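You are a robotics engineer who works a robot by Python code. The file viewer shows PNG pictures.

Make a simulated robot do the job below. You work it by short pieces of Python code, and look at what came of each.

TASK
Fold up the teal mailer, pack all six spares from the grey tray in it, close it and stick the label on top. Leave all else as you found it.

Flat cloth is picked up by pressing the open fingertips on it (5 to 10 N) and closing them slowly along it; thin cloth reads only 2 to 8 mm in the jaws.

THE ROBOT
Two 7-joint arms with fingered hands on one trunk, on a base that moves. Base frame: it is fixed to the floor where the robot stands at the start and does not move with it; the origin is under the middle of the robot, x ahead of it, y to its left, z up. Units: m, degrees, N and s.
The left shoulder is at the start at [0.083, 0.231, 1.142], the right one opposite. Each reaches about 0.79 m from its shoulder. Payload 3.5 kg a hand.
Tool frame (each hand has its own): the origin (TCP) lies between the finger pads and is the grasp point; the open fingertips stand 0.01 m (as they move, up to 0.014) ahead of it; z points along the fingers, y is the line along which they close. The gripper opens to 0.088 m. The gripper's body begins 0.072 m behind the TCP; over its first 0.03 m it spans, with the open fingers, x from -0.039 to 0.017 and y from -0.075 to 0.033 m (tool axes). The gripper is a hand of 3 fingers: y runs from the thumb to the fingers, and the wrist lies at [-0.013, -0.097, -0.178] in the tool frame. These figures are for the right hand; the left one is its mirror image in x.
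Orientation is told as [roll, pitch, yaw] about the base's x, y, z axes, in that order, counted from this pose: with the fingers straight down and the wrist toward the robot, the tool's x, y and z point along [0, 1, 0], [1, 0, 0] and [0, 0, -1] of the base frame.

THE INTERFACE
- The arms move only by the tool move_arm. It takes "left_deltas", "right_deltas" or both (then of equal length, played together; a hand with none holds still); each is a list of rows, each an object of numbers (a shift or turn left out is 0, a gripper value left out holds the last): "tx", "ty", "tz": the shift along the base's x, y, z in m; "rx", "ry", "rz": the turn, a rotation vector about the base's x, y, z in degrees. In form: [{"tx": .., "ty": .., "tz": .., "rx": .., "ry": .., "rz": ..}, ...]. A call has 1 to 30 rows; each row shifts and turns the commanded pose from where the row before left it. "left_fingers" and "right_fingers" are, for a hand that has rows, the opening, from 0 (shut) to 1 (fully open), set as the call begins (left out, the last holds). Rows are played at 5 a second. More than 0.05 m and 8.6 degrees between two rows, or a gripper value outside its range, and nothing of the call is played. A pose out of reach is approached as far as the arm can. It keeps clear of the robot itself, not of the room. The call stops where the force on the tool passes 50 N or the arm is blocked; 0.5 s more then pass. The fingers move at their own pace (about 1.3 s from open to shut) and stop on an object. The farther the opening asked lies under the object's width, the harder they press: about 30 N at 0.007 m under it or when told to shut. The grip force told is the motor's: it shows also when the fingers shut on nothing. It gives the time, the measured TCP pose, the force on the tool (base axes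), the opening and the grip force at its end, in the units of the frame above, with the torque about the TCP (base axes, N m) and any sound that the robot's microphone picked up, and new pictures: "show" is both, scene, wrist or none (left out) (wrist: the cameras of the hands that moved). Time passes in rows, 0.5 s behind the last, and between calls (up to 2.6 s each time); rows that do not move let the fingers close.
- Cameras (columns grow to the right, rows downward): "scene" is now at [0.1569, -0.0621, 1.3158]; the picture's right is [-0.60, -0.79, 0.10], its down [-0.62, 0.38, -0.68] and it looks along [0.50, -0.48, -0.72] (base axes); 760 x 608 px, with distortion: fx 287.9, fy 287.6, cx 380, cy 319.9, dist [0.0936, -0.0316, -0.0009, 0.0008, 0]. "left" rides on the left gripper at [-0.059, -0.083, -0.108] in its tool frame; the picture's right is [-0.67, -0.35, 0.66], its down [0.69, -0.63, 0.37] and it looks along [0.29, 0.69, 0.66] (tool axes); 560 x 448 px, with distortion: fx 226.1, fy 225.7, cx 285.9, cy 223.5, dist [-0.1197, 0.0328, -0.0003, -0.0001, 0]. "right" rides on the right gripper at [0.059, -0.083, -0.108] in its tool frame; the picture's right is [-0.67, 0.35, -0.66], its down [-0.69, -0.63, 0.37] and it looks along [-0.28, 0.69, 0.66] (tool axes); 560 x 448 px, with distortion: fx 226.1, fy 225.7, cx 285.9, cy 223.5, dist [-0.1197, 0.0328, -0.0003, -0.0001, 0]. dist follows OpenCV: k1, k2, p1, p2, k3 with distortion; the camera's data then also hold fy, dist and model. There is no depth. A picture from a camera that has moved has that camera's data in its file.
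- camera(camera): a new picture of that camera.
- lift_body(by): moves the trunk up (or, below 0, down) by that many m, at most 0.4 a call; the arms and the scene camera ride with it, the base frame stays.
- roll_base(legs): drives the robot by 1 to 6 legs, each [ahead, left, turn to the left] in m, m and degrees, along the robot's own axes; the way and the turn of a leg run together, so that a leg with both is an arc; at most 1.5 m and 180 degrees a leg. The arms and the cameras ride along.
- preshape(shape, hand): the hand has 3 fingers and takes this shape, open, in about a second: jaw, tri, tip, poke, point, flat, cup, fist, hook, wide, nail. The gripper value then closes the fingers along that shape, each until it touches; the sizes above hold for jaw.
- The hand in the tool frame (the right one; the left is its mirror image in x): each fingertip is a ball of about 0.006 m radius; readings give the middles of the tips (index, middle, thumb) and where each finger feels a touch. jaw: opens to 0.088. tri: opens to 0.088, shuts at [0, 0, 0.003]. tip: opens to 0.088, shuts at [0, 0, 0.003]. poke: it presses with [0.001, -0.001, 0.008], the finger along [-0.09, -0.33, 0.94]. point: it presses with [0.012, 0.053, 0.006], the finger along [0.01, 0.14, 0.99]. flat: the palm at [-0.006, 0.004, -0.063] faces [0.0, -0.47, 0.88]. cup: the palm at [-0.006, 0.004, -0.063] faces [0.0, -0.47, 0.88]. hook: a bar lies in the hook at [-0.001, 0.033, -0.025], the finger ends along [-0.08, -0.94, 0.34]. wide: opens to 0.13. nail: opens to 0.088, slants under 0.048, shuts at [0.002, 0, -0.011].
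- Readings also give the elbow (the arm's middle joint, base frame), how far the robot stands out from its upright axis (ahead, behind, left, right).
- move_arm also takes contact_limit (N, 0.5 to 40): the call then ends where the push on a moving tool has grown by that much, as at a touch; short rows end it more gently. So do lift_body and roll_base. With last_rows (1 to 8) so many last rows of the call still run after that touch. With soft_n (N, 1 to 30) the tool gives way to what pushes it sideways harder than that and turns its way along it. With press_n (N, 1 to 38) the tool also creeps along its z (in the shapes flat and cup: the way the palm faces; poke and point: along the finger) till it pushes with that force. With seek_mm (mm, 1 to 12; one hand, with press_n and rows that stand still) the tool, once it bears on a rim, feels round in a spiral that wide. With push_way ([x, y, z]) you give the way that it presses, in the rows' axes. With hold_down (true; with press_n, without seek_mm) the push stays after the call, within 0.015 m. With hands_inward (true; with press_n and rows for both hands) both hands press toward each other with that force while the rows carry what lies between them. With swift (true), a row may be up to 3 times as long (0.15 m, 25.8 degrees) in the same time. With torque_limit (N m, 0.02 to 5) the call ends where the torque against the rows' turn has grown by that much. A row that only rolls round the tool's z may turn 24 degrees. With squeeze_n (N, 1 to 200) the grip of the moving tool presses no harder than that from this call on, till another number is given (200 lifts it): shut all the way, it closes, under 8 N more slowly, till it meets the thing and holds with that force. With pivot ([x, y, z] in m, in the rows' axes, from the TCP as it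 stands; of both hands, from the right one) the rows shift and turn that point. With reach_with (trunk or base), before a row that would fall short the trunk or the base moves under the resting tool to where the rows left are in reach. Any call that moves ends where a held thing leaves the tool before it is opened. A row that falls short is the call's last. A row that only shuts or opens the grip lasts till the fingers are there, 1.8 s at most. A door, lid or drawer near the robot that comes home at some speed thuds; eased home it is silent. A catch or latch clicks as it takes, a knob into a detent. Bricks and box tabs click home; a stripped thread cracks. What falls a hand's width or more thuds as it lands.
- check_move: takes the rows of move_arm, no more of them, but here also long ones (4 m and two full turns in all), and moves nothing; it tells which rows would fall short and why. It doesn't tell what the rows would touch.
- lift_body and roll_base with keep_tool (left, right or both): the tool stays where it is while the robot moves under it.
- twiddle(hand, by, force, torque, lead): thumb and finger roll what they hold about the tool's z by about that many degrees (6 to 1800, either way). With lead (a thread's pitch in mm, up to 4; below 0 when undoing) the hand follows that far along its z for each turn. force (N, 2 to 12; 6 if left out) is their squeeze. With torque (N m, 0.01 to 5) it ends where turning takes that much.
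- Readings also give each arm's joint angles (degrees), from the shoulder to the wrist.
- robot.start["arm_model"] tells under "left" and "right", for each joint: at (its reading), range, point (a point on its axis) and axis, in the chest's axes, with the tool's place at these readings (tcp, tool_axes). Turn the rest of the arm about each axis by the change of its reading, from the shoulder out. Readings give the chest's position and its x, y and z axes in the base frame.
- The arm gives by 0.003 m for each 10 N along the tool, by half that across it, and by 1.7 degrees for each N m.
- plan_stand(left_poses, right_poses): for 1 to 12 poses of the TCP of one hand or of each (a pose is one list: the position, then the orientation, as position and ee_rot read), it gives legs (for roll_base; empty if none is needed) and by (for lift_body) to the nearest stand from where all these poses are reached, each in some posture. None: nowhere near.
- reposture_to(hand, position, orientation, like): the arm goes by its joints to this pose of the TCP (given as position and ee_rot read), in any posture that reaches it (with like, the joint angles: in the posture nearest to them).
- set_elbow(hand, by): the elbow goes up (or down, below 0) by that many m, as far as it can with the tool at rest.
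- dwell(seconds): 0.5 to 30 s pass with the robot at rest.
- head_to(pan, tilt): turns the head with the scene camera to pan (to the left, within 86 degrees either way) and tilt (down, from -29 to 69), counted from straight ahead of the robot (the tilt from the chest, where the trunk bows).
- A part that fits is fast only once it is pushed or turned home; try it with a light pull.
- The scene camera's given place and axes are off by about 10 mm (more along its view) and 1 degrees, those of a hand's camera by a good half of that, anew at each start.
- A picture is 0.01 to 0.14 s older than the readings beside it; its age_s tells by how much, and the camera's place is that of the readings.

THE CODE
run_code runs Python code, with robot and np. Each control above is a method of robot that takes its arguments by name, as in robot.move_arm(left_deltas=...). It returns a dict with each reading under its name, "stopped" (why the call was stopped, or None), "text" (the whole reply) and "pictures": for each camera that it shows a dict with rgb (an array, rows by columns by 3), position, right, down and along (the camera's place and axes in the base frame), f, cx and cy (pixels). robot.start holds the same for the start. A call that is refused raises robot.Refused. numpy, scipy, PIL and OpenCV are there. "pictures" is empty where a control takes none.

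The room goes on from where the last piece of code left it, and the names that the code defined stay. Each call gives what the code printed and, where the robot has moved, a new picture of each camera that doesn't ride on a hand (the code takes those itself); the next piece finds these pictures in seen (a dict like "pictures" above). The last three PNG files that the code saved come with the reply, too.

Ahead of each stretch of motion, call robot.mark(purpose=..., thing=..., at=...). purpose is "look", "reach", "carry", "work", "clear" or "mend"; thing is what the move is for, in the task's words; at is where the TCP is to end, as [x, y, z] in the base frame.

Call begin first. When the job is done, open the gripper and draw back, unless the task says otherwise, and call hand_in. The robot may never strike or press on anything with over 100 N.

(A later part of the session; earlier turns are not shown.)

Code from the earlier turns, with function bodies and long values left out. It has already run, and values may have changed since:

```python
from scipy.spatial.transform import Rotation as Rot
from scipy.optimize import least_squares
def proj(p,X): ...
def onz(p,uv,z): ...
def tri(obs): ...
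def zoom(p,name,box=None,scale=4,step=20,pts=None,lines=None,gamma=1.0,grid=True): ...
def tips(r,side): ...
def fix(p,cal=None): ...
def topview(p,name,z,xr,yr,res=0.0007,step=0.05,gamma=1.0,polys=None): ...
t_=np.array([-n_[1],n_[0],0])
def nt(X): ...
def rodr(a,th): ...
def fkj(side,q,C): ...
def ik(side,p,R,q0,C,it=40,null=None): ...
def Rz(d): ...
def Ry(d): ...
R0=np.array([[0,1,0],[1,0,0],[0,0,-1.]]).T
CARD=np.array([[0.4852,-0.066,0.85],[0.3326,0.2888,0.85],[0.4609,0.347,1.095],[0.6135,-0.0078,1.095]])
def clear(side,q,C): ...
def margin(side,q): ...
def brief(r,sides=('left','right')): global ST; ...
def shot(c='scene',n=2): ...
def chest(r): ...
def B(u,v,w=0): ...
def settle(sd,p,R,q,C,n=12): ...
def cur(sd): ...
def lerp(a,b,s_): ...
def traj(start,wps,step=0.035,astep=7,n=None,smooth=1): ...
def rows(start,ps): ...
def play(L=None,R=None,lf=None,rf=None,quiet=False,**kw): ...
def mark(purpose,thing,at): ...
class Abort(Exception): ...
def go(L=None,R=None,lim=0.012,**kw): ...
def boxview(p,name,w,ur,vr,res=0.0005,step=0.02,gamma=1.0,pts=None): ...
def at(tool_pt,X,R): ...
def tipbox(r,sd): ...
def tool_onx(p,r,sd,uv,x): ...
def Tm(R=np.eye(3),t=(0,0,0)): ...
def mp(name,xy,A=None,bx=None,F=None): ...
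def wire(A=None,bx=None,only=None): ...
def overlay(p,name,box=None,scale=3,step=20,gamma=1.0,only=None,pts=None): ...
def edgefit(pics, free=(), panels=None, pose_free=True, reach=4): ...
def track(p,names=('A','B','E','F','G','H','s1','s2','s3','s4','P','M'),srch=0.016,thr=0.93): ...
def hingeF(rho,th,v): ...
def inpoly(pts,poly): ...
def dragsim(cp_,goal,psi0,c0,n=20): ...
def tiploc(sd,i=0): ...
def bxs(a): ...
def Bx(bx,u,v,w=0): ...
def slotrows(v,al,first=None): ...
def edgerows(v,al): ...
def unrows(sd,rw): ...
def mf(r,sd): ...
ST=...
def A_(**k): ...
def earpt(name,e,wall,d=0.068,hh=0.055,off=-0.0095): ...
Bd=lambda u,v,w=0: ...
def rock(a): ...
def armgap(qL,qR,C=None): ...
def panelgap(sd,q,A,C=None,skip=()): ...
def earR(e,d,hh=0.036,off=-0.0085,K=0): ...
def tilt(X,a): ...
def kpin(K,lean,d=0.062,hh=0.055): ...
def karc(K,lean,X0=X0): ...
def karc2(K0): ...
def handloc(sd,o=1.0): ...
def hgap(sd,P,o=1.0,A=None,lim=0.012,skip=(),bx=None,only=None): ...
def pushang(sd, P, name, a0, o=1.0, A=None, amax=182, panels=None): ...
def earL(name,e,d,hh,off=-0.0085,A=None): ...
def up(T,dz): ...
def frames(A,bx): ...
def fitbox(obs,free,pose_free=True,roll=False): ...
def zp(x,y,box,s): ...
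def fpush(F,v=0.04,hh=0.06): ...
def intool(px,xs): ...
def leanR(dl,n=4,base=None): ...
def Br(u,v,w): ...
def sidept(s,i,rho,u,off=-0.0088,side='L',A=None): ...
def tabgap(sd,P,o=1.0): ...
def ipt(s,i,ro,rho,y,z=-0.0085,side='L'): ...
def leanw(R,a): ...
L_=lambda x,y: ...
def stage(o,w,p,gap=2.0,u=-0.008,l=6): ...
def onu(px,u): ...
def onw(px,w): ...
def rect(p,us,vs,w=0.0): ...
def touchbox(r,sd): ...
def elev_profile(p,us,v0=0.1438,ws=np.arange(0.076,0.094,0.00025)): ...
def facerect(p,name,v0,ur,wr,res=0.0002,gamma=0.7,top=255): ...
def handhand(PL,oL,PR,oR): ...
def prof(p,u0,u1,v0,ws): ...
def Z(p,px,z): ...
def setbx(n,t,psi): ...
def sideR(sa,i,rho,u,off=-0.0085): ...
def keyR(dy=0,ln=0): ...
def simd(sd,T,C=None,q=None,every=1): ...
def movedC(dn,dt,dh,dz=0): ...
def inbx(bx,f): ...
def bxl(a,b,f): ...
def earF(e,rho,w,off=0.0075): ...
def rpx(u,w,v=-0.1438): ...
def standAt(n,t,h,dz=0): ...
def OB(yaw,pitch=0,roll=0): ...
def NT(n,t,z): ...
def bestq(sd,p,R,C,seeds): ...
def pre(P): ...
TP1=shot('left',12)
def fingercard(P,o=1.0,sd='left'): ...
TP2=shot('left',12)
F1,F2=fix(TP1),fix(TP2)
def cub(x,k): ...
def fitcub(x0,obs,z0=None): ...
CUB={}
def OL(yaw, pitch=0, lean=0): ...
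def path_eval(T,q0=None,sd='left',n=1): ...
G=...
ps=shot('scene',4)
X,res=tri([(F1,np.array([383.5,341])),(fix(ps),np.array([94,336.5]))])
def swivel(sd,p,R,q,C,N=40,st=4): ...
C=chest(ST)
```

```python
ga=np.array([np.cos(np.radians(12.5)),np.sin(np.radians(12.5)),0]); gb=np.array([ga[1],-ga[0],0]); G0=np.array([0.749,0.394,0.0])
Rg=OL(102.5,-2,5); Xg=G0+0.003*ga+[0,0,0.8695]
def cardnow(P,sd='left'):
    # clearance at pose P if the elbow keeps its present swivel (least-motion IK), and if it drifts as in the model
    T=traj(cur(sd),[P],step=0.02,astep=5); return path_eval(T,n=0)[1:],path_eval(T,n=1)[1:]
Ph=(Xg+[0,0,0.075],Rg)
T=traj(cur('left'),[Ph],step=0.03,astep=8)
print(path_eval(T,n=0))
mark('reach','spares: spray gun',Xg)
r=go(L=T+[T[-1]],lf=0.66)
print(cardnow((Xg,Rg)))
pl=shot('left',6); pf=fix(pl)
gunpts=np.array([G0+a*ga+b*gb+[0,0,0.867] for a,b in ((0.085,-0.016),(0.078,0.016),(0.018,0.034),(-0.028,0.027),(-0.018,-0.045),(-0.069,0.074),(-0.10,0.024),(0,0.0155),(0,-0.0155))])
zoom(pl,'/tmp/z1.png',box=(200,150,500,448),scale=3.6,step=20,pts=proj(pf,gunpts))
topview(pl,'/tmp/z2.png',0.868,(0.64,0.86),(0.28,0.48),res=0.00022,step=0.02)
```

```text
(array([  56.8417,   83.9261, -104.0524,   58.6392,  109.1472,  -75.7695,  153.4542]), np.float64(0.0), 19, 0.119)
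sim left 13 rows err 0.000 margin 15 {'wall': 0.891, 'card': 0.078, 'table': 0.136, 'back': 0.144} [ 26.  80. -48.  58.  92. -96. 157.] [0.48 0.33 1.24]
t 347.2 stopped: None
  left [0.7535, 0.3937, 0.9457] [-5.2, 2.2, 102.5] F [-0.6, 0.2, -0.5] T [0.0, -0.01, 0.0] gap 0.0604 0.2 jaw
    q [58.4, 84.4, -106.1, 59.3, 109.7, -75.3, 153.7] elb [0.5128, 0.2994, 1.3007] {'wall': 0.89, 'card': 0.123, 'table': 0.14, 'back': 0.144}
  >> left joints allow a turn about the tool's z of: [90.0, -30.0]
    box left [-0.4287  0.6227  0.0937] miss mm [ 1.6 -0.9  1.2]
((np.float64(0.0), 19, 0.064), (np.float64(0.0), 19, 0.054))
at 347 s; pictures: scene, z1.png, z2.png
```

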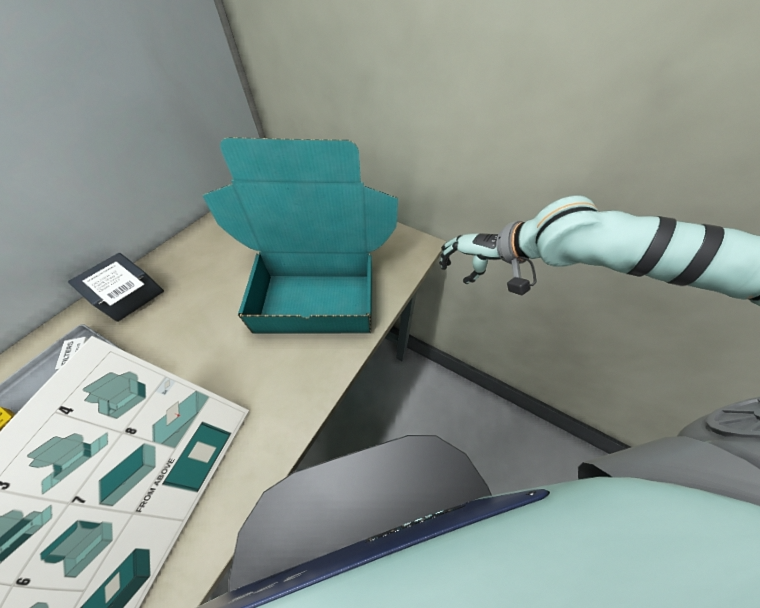

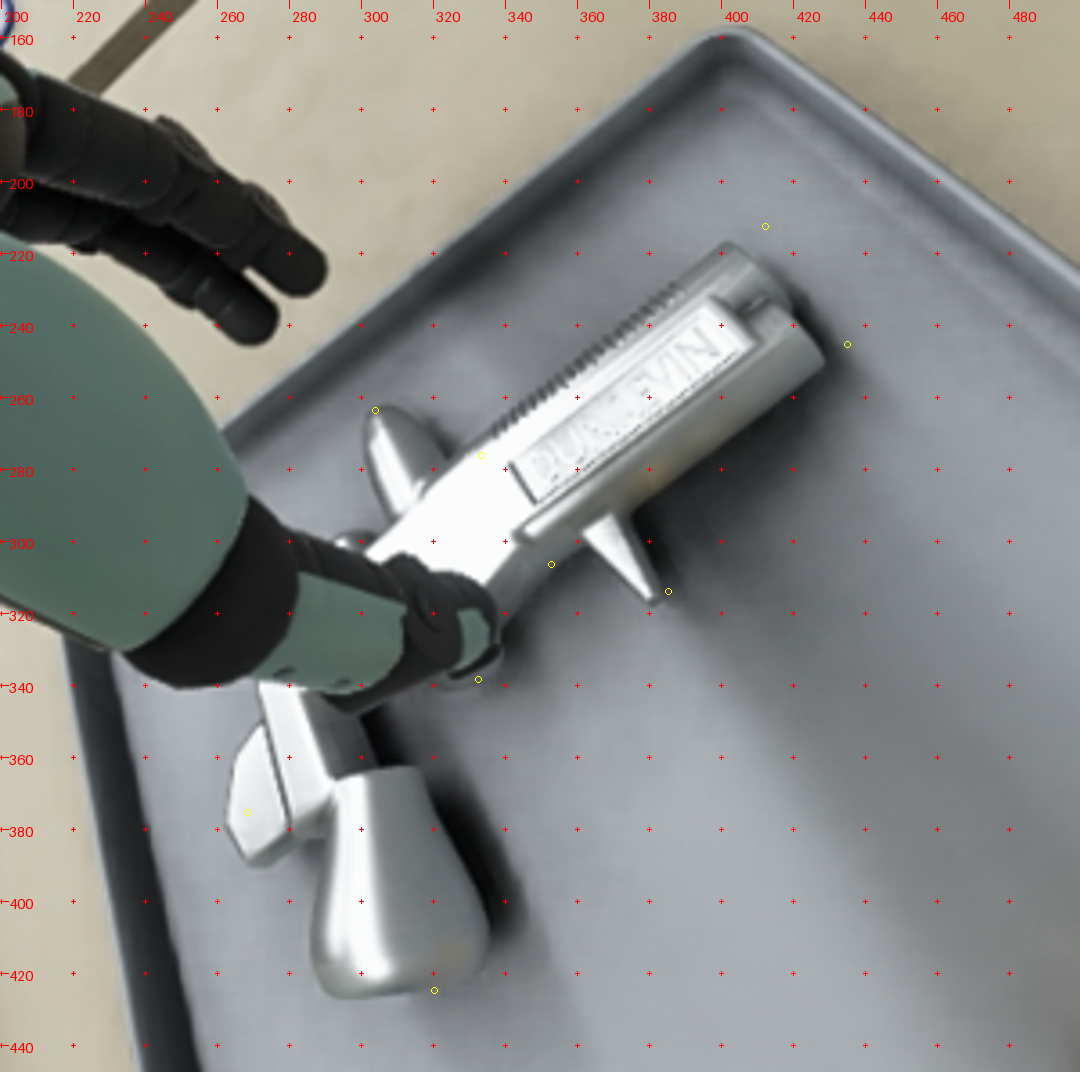

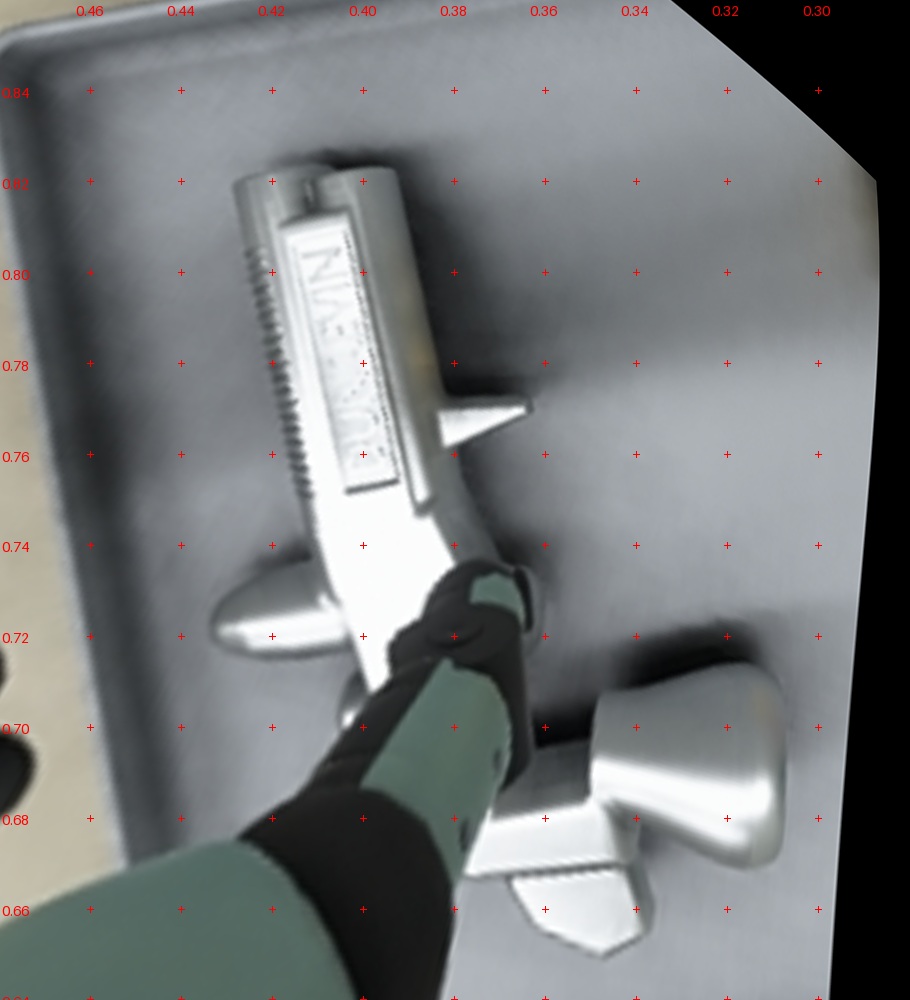

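```python
def sim(sd,ps,C=None,q=None,verbose=True,n=0):
    C=C or chest(ST); q=np.array(ST[sd+'_joint angles'] if q is None else q,float); worst={}; em=0; mg=999
    for p,R in ps:
        q,e=settle(sd,p,R,q,C,n) if n else ik(sd,p,R,q,C); em=max(em,e); mg=min(mg,margin(sd,q))
        for k,v in clear(sd,q,C).items(): worst[k]=round(float(min(worst.get(k,9),v)),3)
    if verbose: print('sim',sd,len(ps),'rows, err %.3f margin %.0f'%(em,mg),worst,q.round(0),fkj(sd,q,C)[2][3].round(2))
    sim.worst=worst; return q
def safe(L=None,R=None,lim=0.012):
    kw={}
    for sd,T in (('left',L),('right',R)):
        if T:
            sim(sd,T)
            if min(sim.worst.values())<lim: raise Abort('clearance '+sd)
            kw[sd+'_deltas']=rows(cur(sd),T)[:30]
    n=max(len(v) for v in kw.values())
    for k in kw: kw[k]+=[{'tx':0.0}]*(n-len(kw[k]))
    t=robot.check_move(**kw)['text']
    if 'every row is in reach' not in t: print(t[:700]); raise Abort('check')
Rg=OL(97,-2,4); Xg=G0+0.0045*ga+[0,0,0.8725]
T=traj(cur('left'),[(Xg+[0,0,0.025],Rg)],step=0.025)+[(Xg+[0,0,0.01],Rg),(Xg,Rg)]
r=go(L=T+[T[-1]]); print(r['left_force'],r.get('left_touch'))
if np.linalg.norm(r['left_force'])<3:
    r=robot.move_arm(left_deltas=[{'tx':0.0}],left_fingers=0.0,squeeze_n=200); brief(r,['left'])
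    pl=shot('left',3); zoom(pl,'/tmp/z1.png',box=(180,120,500,448),scale=3.2,step=20)
```

```text
sim left 5 rows, err 0.000 margin 22 {'wall': 0.891, 'card': 0.069, 'table': 0.064, 'back': 0.146} [  49.   73. -105.   46.  109.  -65.  145.] [0.52 0.28 1.24]
t 348.3 stopped: None
  left [0.7525, 0.3938, 0.8732] [-4.1, 2.1, 97.0] F [-0.5, 0.0, 0.3] T [-0.01, 0.01, 0.0] gap 0.0604 0.0 jaw
    q [48.8, 74.0, -104.2, 47.4, 107.9, -65.2, 145.1] elb [0.519, 0.2806, 1.2423] {'wall': 0.892, 'card': 0.072, 'table': 0.067, 'back': 0.15}
  >> left joints allow a turn about the tool's z of: [90.0, -10.0]
    box left [-0.4294  0.622   0.0212] miss mm [-0.9 -1.2  0.7]
[-0.5, 0.0, 0.3] None
t 350.6 stopped: None
  left [0.7528, 0.3935, 0.8763] [-4.1, 2.0, 97.0] F [-0.4, -1.5, 5.2] T [-0.04, -0.05, 0.07] gap 0.0229 30.1 jaw
    q [49.0, 74.3, -104.3, 47.9, 107.7, -65.2, 145.4] elb [0.5181, 0.2818, 1.2434] {'wall': 0.891, 'card': 0.072, 'table': 0.068, 'back': 0.152}
  >> left_mean force: [0.23, 0.27, 0.9]
  >> left_touch: [[-0.0056, 0.0175, 0.003], [0.0082, 0.0138, 0.004], [-0.0006, -0.015, 0.0033]]
  >> right_mean force: [-0.11, -0.04, -0.06]
  >> left joints allow a turn about the tool's z of: [90.0, -10.0]
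at 351 s; pictures: scene, z1.png
```

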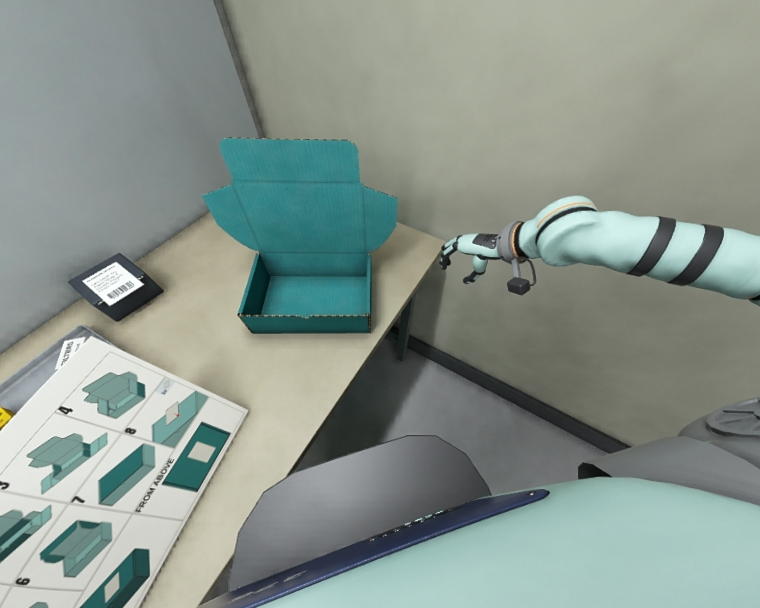

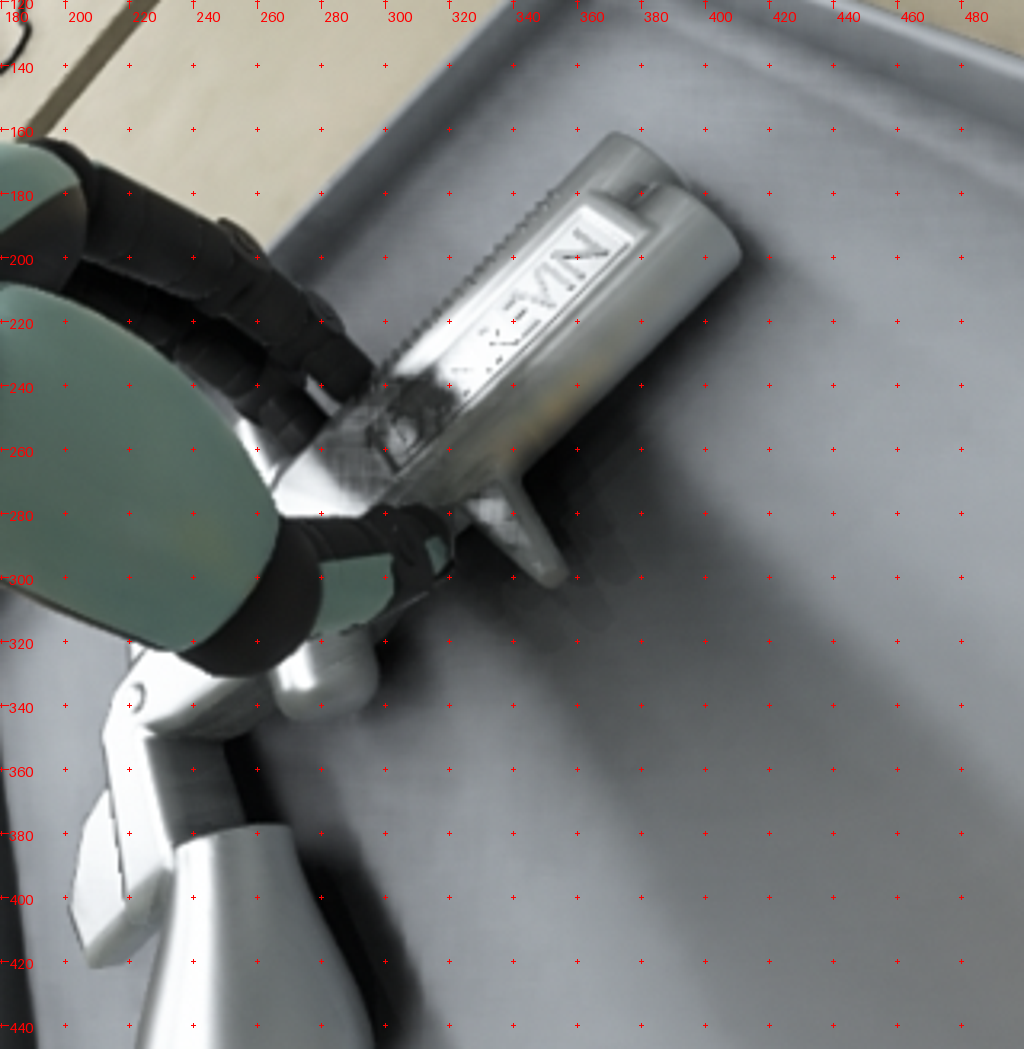

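```python
Pg=cur('left')
mark('carry','spares: spray gun into the mailer',B(0.03,0.0,0.02))
T=[(Pg[0]+[0,0,dz],Pg[1]) for dz in (0.005,0.012,0.024,0.04)]
r=play(L=T+[T[-1]]*2); print(r['left_mean force'])
pl=shot('left',3); zoom(pl,'/tmp/z1.png',box=(180,120,500,448),scale=3.2,step=20)
```

```text
t 351.8 stopped: stopped in row 4 (left hand): the held thing left the tool; the commanded pose is now the measured one
  left [0.7534, 0.3945, 0.8888] [-4.1, 2.0, 97.0] F [-0.2, -0.8, -0.4] T [-0.02, -0.03, -0.01] gap 0.006 29.9 jaw
    q [50.2, 76.5, -103.8, 50.5, 107.1, -66.8, 146.3] elb [0.5167, 0.2863, 1.2538] {'wall': 0.892, 'card': 0.083, 'table': 0.081, 'back': 0.149}
  >> left joints allow a turn about the tool's z of: [90.0, -20.0]
  >> stopped in row 4 (left hand): the held thing left the tool; the commanded pose is now the measured one
    box left [-0.4293  0.6231  0.0368] miss mm [  0.6   1.  -27.5]
Traceback (most recent call last):
  File "code205", line 4, in <module>
    r=play(L=T+[T[-1]]*2); print(r['left_mean force'])
                                 ~^^^^^^^^^^^^^^^^^^^
KeyError: 'left_mean force'
at 352 s; pictures: scene
```

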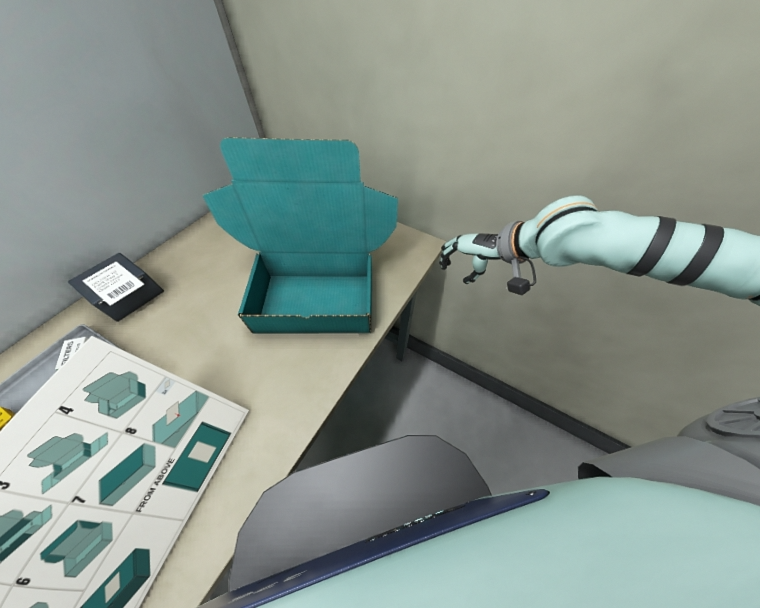

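```python
pl2=shot('left',6); zoom(pl2,'/tmp/z1.png',box=(180,120,500,448),scale=3.2,step=20)
topview(pl2,'/tmp/z2.png',0.868,(0.64,0.86),(0.28,0.48),res=0.00022,step=0.02)
# heights from the earlier views
for nm,a,b in (('spur tip',(365,249),(352.5,302.5)),('plate corner',(354.5,264.5),(303,265.5)),('plate far corner',(333.5,241),(380,192))):
    X,res=tri([(F2,np.array(a)),(fix(pl),np.array(b))]); print(nm,X.round(4),res)
print(tips(ST,'left').round(4))
```

```text
spur tip [0.7725 0.362  0.8727] [1.3, 4.5]
plate corner [0.7582 0.3889 0.8779] [0.2, 0.7]
plate far corner [0.8143 0.4033 0.8731] [0.7, 2.4]
[[0.757  0.4023 0.8882]
 [0.7432 0.3942 0.8874]
 [0.7527 0.3986 0.8916]]
at 352 s; pictures: z1.png, z2.png
```

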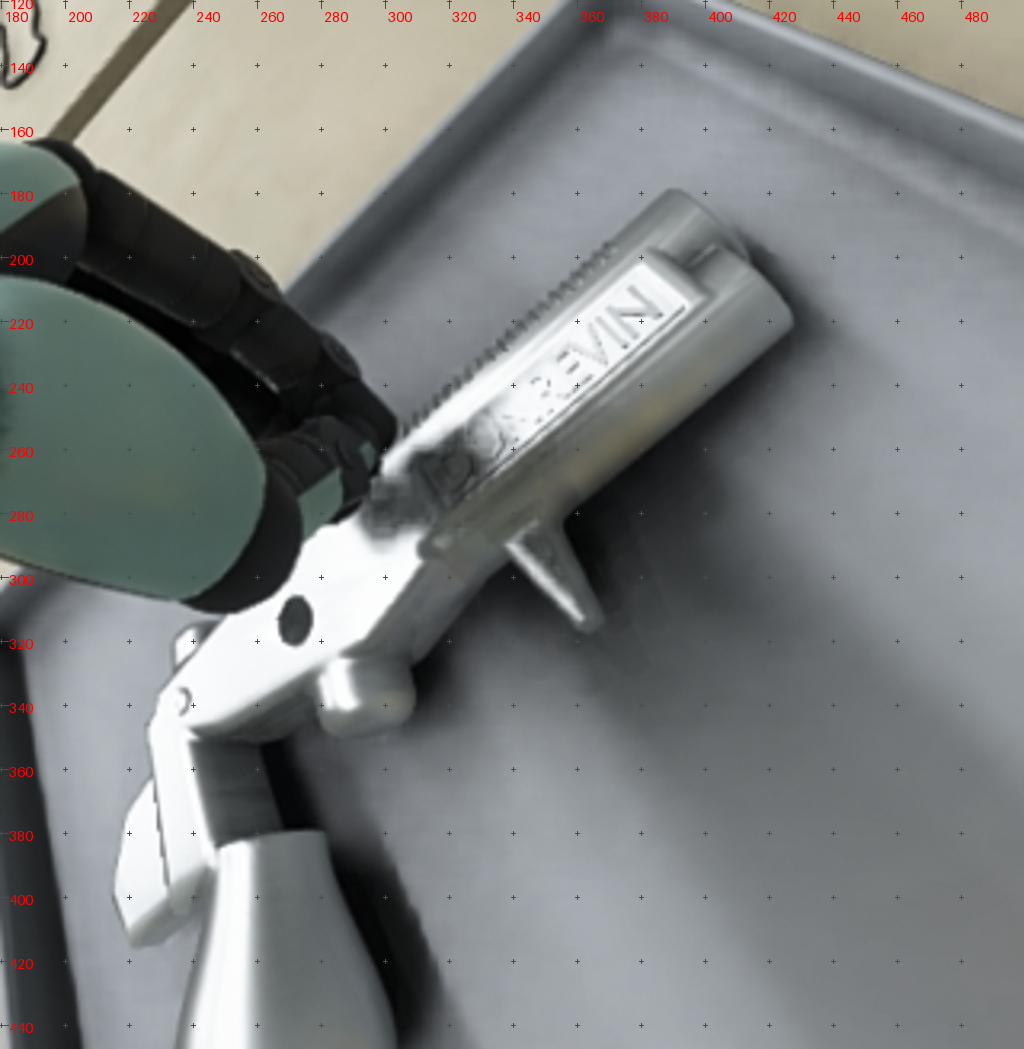

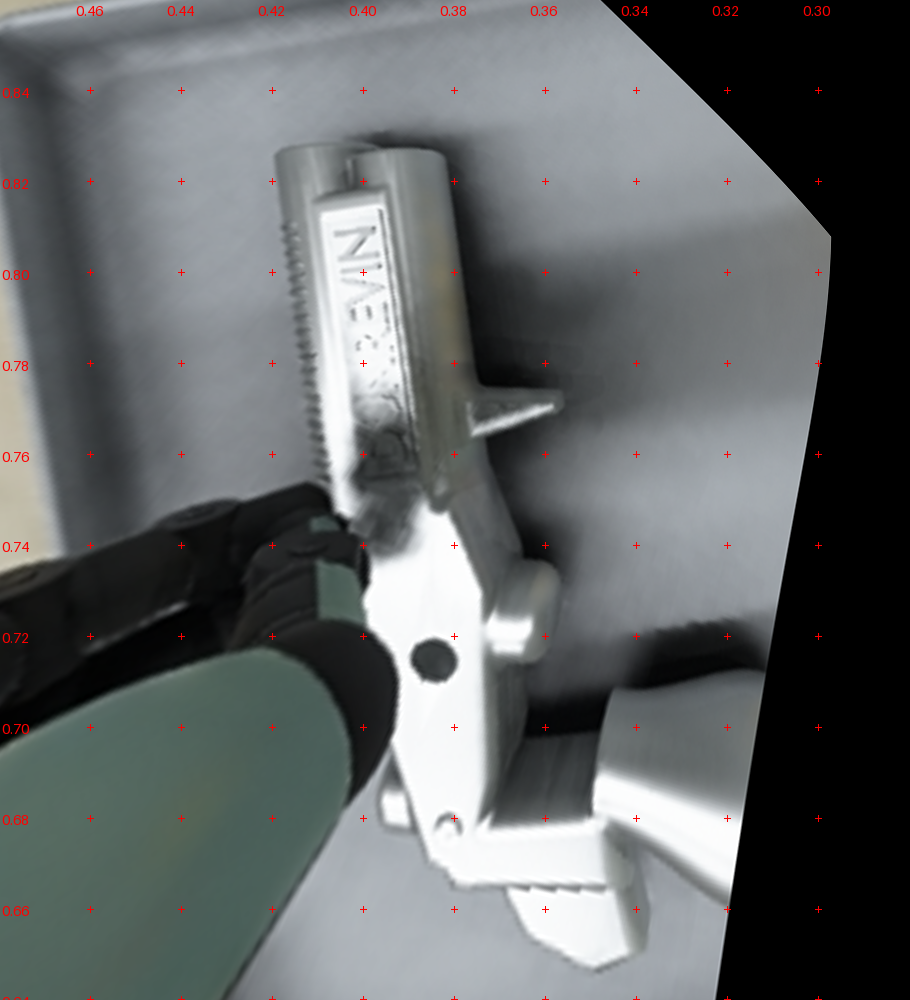

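```python
Rg=OL(92.5,-1,2); Xg=np.array([0.7528,0.3902,0.8655])
P0=cur('left')
mark('mend','spares: spray gun (grip it lower)',Xg)
T=[(P0[0]+[0,-0.002,0.003],P0[1]),(np.array([Xg[0],Xg[1],0.892]),Rg),(np.array([Xg[0],Xg[1],0.891]),Rg),(Xg+[0,0,0.014],Rg),(Xg+[0,0,0.005],Rg),(Xg,Rg),(Xg,Rg),(Xg,Rg)]
r=go(L=T,lf=0.6); print(r['left_mean force'],r.get('left_touch'),tips(r,'left').round(4))
pl=shot('left',3); zoom(pl,'/tmp/z1.png',box=(180,120,500,448),scale=3.2,step=20)
```

```text
sim left 8 rows, err 0.000 margin 25 {'wall': 0.892, 'card': 0.063, 'table': 0.057, 'back': 0.149} [  48.   72. -104.   46.  106.  -65.  142.] [0.52 0.28 1.23]
t 353.6 stopped: None
  left [0.7528, 0.3896, 0.8648] [-1.9, 0.8, 92.6] F [0.7, 0.1, 1.0] T [0.03, 0.03, -0.05] gap 0.0519 0.0 jaw
    q [47.8, 72.3, -103.1, 46.2, 105.5, -65.0, 141.9] elb [0.52, 0.2756, 1.2341] {'wall': 0.892, 'card': 0.063, 'table': 0.057, 'back': 0.154}
  >> left_mean force: [1.27, 0.7, 1.32]
  >> left_touch: [-, [0.0131, 0.0308, 0.0056], -]
  >> right_mean force: [-0.05, 0.23, -0.28]
  >> left joints allow a turn about the tool's z of: [130.0, -10.0]
    box left [-0.4261  0.6194  0.0128] miss mm [ 0.  -0.6 -0.7]
[1.27, 0.7, 1.32] [None, [0.0131, 0.0308, 0.0056], None] [[0.7561 0.4209 0.8617]
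 [0.7421 0.4218 0.8606]
 [0.7549 0.3568 0.863 ]]
at 354 s; pictures: scene, z1.png
```

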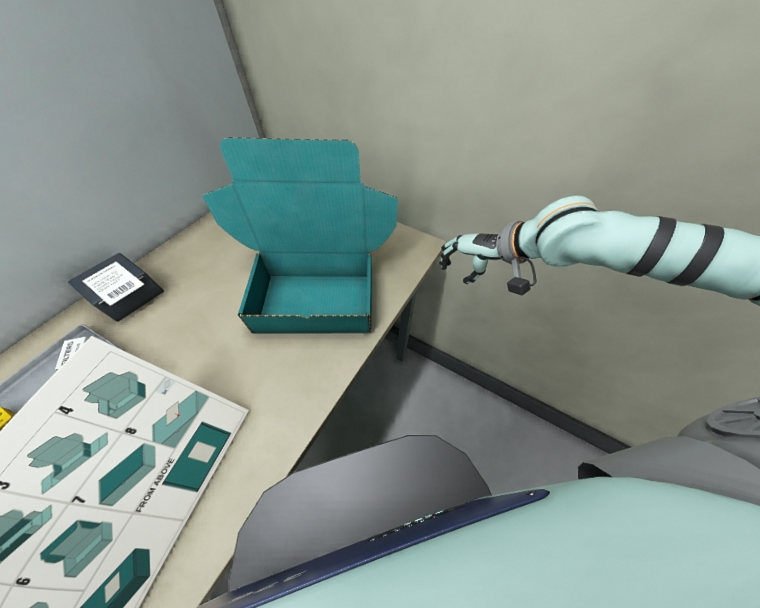

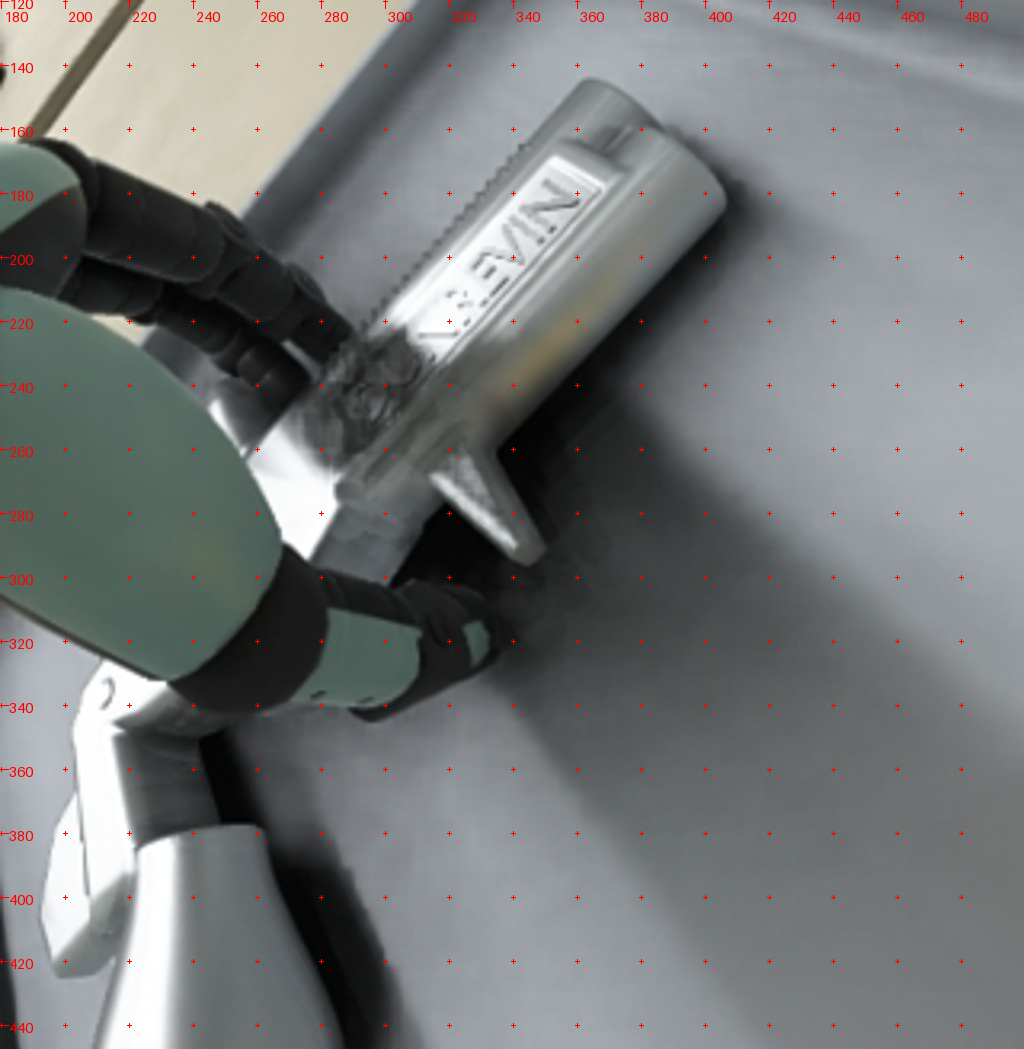

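```python
r=robot.move_arm(left_deltas=[{'tx':0.0}],left_fingers=0.0); brief(r,['left']); print(tips(r,'left').round(4))
pl=shot('left',3); zoom(pl,'/tmp/z1.png',box=(180,120,500,448),scale=3.2,step=20)
Pg=cur('left')
mark('carry','spares: spray gun into the mailer',B(0.03,0.0,0.02))
T=[(Pg[0]+[0,0,dz],Pg[1]) for dz in (0.005,0.012,0.024,0.04)]
r=play(L=T+[T[-1]]*2); print(r.get('left_mean force'))
pl2=shot('left',3); zoom(pl2,'/tmp/z2.png',box=(180,120,500,448),scale=3.2,step=20)
```

```text
t 355.1 stopped: None
  left [0.7528, 0.3898, 0.8647] [-1.9, 0.8, 92.6] F [0.6, 0.2, 1.3] T [0.0, 0.0, -0.02] gap 0.0323 25.6 jaw
    q [47.8, 72.3, -103.1, 46.2, 105.5, -65.1, 141.9] elb [0.5184, 0.2763, 1.2296] {'wall': 0.893, 'card': 0.063, 'table': 0.057, 'back': 0.154}
  >> left_mean force: [0.86, 1.27, 1.52]
  >> left_touch: [[-0.0062, 0.0181, 0.0021], [0.012, 0.0201, 0.0046], [-0.0003, -0.0183, 0.0007]]
  >> right_mean force: [0.03, 0.01, 0.05]
  >> left joints allow a turn about the tool's z of: [130.0, -10.0]
[[0.7567 0.4123 0.8608]
 [0.7426 0.4087 0.8613]
 [0.7537 0.3661 0.8626]]
t 357.0 stopped: None
  left [0.7521, 0.3909, 0.9048] [-2.2, 0.8, 92.6] F [-1.2, 0.8, -3.4] T [0.02, -0.12, 0.0] gap 0.0141 30.4 jaw
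    q [52.1, 79.8, -103.1, 56.1, 103.6, -68.9, 145.5] elb [0.5142, 0.2932, 1.2723] {'wall': 0.892, 'card': 0.095, 'table': 0.097, 'back': 0.154}
  >> left_mean force: [-0.04, -0.07, -3.29]
  >> left_touch: [[-0.0046, 0.0216, -0.0317], -, [-0.0008, -0.0139, -0.0231]]
  >> right_mean force: [0.15, 0.07, -0.09]
  >> left joints allow a turn about the tool's z of: [140.0, -20.0]
    box left [-0.4275  0.6198  0.0528] miss mm [-0.7  1.1  0.1]
[-0.04, -0.07, -3.29]
at 357 s; pictures: scene, z1.png, z2.png
```

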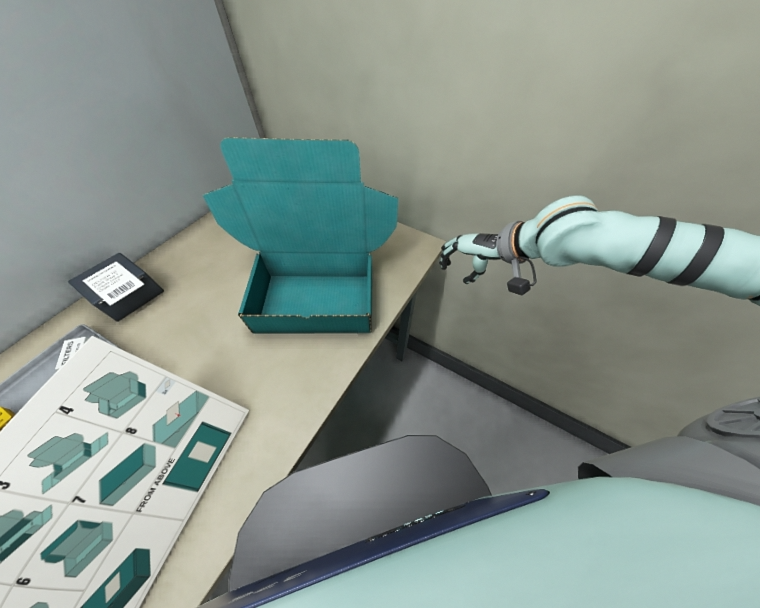

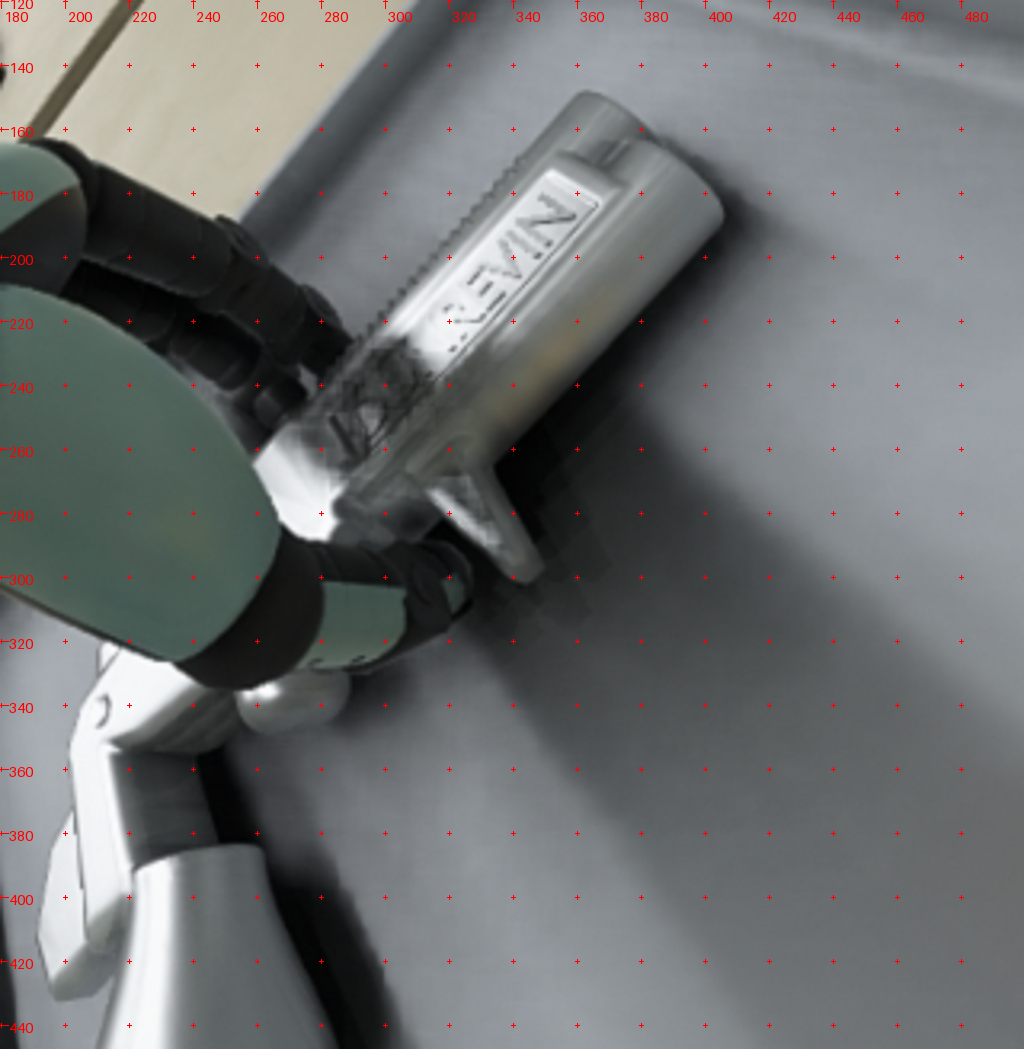

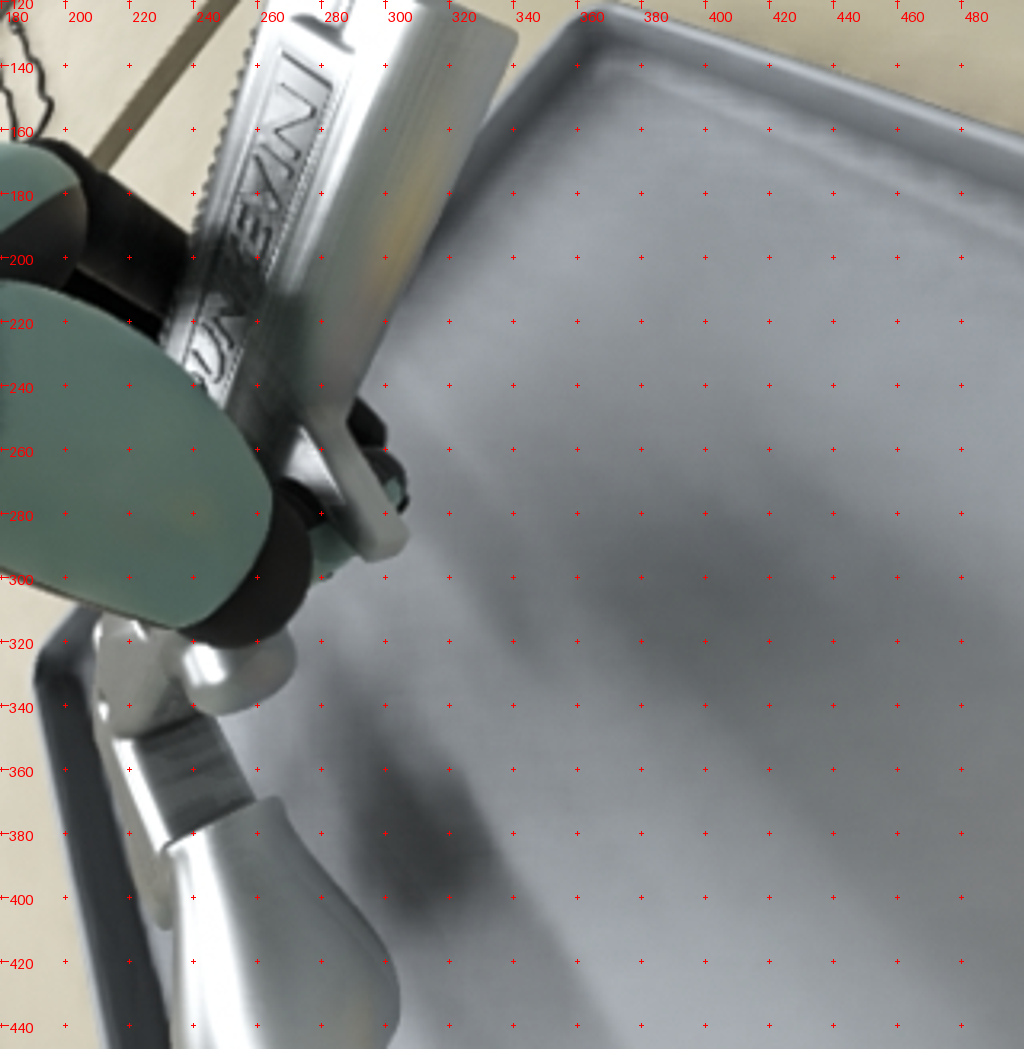

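```python
Z_=lambda x,y: np.array(zp(x,y,(180,120),3.2))
pfA,pfB=fix(pl),fix(pl2)
feat=[((527,572),0.869,(385,550)),((300,712),0.871,(255,685)),((557,168),0.875,(285,52)),((603,205),0.875,(333,80)),((135,875),0.883,(165,848)),((258,848),0.866,(272,798)),((722,205),0.862,(517,37)),((112,748),0.884,(120,738))]
XA=np.array([onz(pfA,Z_(*a),z) for a,z,b in feat]); PB=np.array([Z_(*b) for a,z,b in feat]); print(XA.round(4))
c0=np.array([0.752,0.389,0.868])
def fpos(x,X): return (X-c0)@Rot.from_rotvec(x[3:]).as_matrix().T+c0+x[:3]
o=least_squares(lambda x:(proj(pfB,fpos(x,XA))-PB).ravel(),[0,0,0.06,0,-0.3,0],loss='soft_l1')
print(o.x[:3].round(4),np.degrees(o.x[3:]).round(1),np.linalg.norm(o.fun.reshape(-1,2),axis=1).round(1))
# outline of the gun as it lay (mid-plane), with radii
ga2=np.array([np.cos(np.radians(6.5)),np.sin(np.radians(6.5)),0]); gb2=np.array([ga2[1],-ga2[0],0])
GS=np.array([(0.066,-0.008,0.010),(0.066,0.008,0.010),(0.03,0,0.011),(0,0,0.011),(0.014,0.031,0.003),(-0.031,0.02,0.009),(-0.021,-0.037,0.007),(-0.046,-0.015,0.005),(-0.066,-0.01,0.005),(-0.068,0.005,0.011),(-0.072,0.03,0.011),(-0.069,0.058,0.018),(-0.098,0.028,0.006)])
GX=np.array([c0+a*ga2+b*gb2+[0,0,-0.04*a+0.03*b*(a<-0.05)] for a,b,_ in GS])
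GN=fpos(o.x,GX); print(np.c_[GN,GS[:,2]].round(3))
Pc=cur('left'); GT=(GN-Pc[0])@Pc[1]; print('tool frame',GT.round(3))
zoom(pl2,'/tmp/z2.png',box=(160,80,480,448),scale=2.8,step=20,pts=proj(pfB,GN))
print(r['left_fingertips'])
```

```text
[[0.7704 0.3546 0.869 ]
 [0.7269 0.3555 0.871 ]
 [0.8107 0.4022 0.875 ]
 [0.8115 0.3903 0.875 ]
 [0.6962 0.3434 0.883 ]
 [0.7062 0.3421 0.866 ]
 [0.8253 0.3852 0.862 ]
 [0.6966 0.3628 0.884 ]]
[-0.0066  0.0069  0.0615] [ 12.6 -24.5   0.1] [0.4 1.6 1.2 4.8 0.6 1.2 5.6 1.1]
[[0.805 0.409 0.957 0.01 ]
 [0.807 0.393 0.954 0.01 ]
 [0.773 0.398 0.941 0.011]
 [0.745 0.396 0.929 0.011]
 [0.763 0.367 0.93  0.003]
 [0.72  0.374 0.914 0.009]
 [0.721 0.43  0.927 0.007]
 [0.701 0.407 0.914 0.005]
 [0.684 0.401 0.905 0.005]
 [0.684 0.386 0.902 0.011]
 [0.684 0.361 0.897 0.011]
 [0.69  0.334 0.894 0.018]
 [0.66  0.361 0.887 0.006]]
tool frame [[-0.055  0.015 -0.05 ]
 [-0.057 -0.001 -0.047]
 [-0.022  0.006 -0.036]
 [ 0.006  0.005 -0.025]
 [-0.011 -0.025 -0.024]
 [ 0.032 -0.015 -0.01 ]
 [ 0.029  0.041 -0.024]
 [ 0.05   0.018 -0.011]
 [ 0.068  0.013 -0.003]
 [ 0.068 -0.002  0.   ]
 [ 0.07  -0.027  0.006]
 [ 0.065 -0.054  0.009]
 [ 0.094 -0.025  0.015]]
[[-0.0016, 0.0065, -0.0008], [0.0077, 0.003, -0.0007], [-0.0005, -0.0037, -0.0013]]
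at 357 s; pictures: z2.png
```

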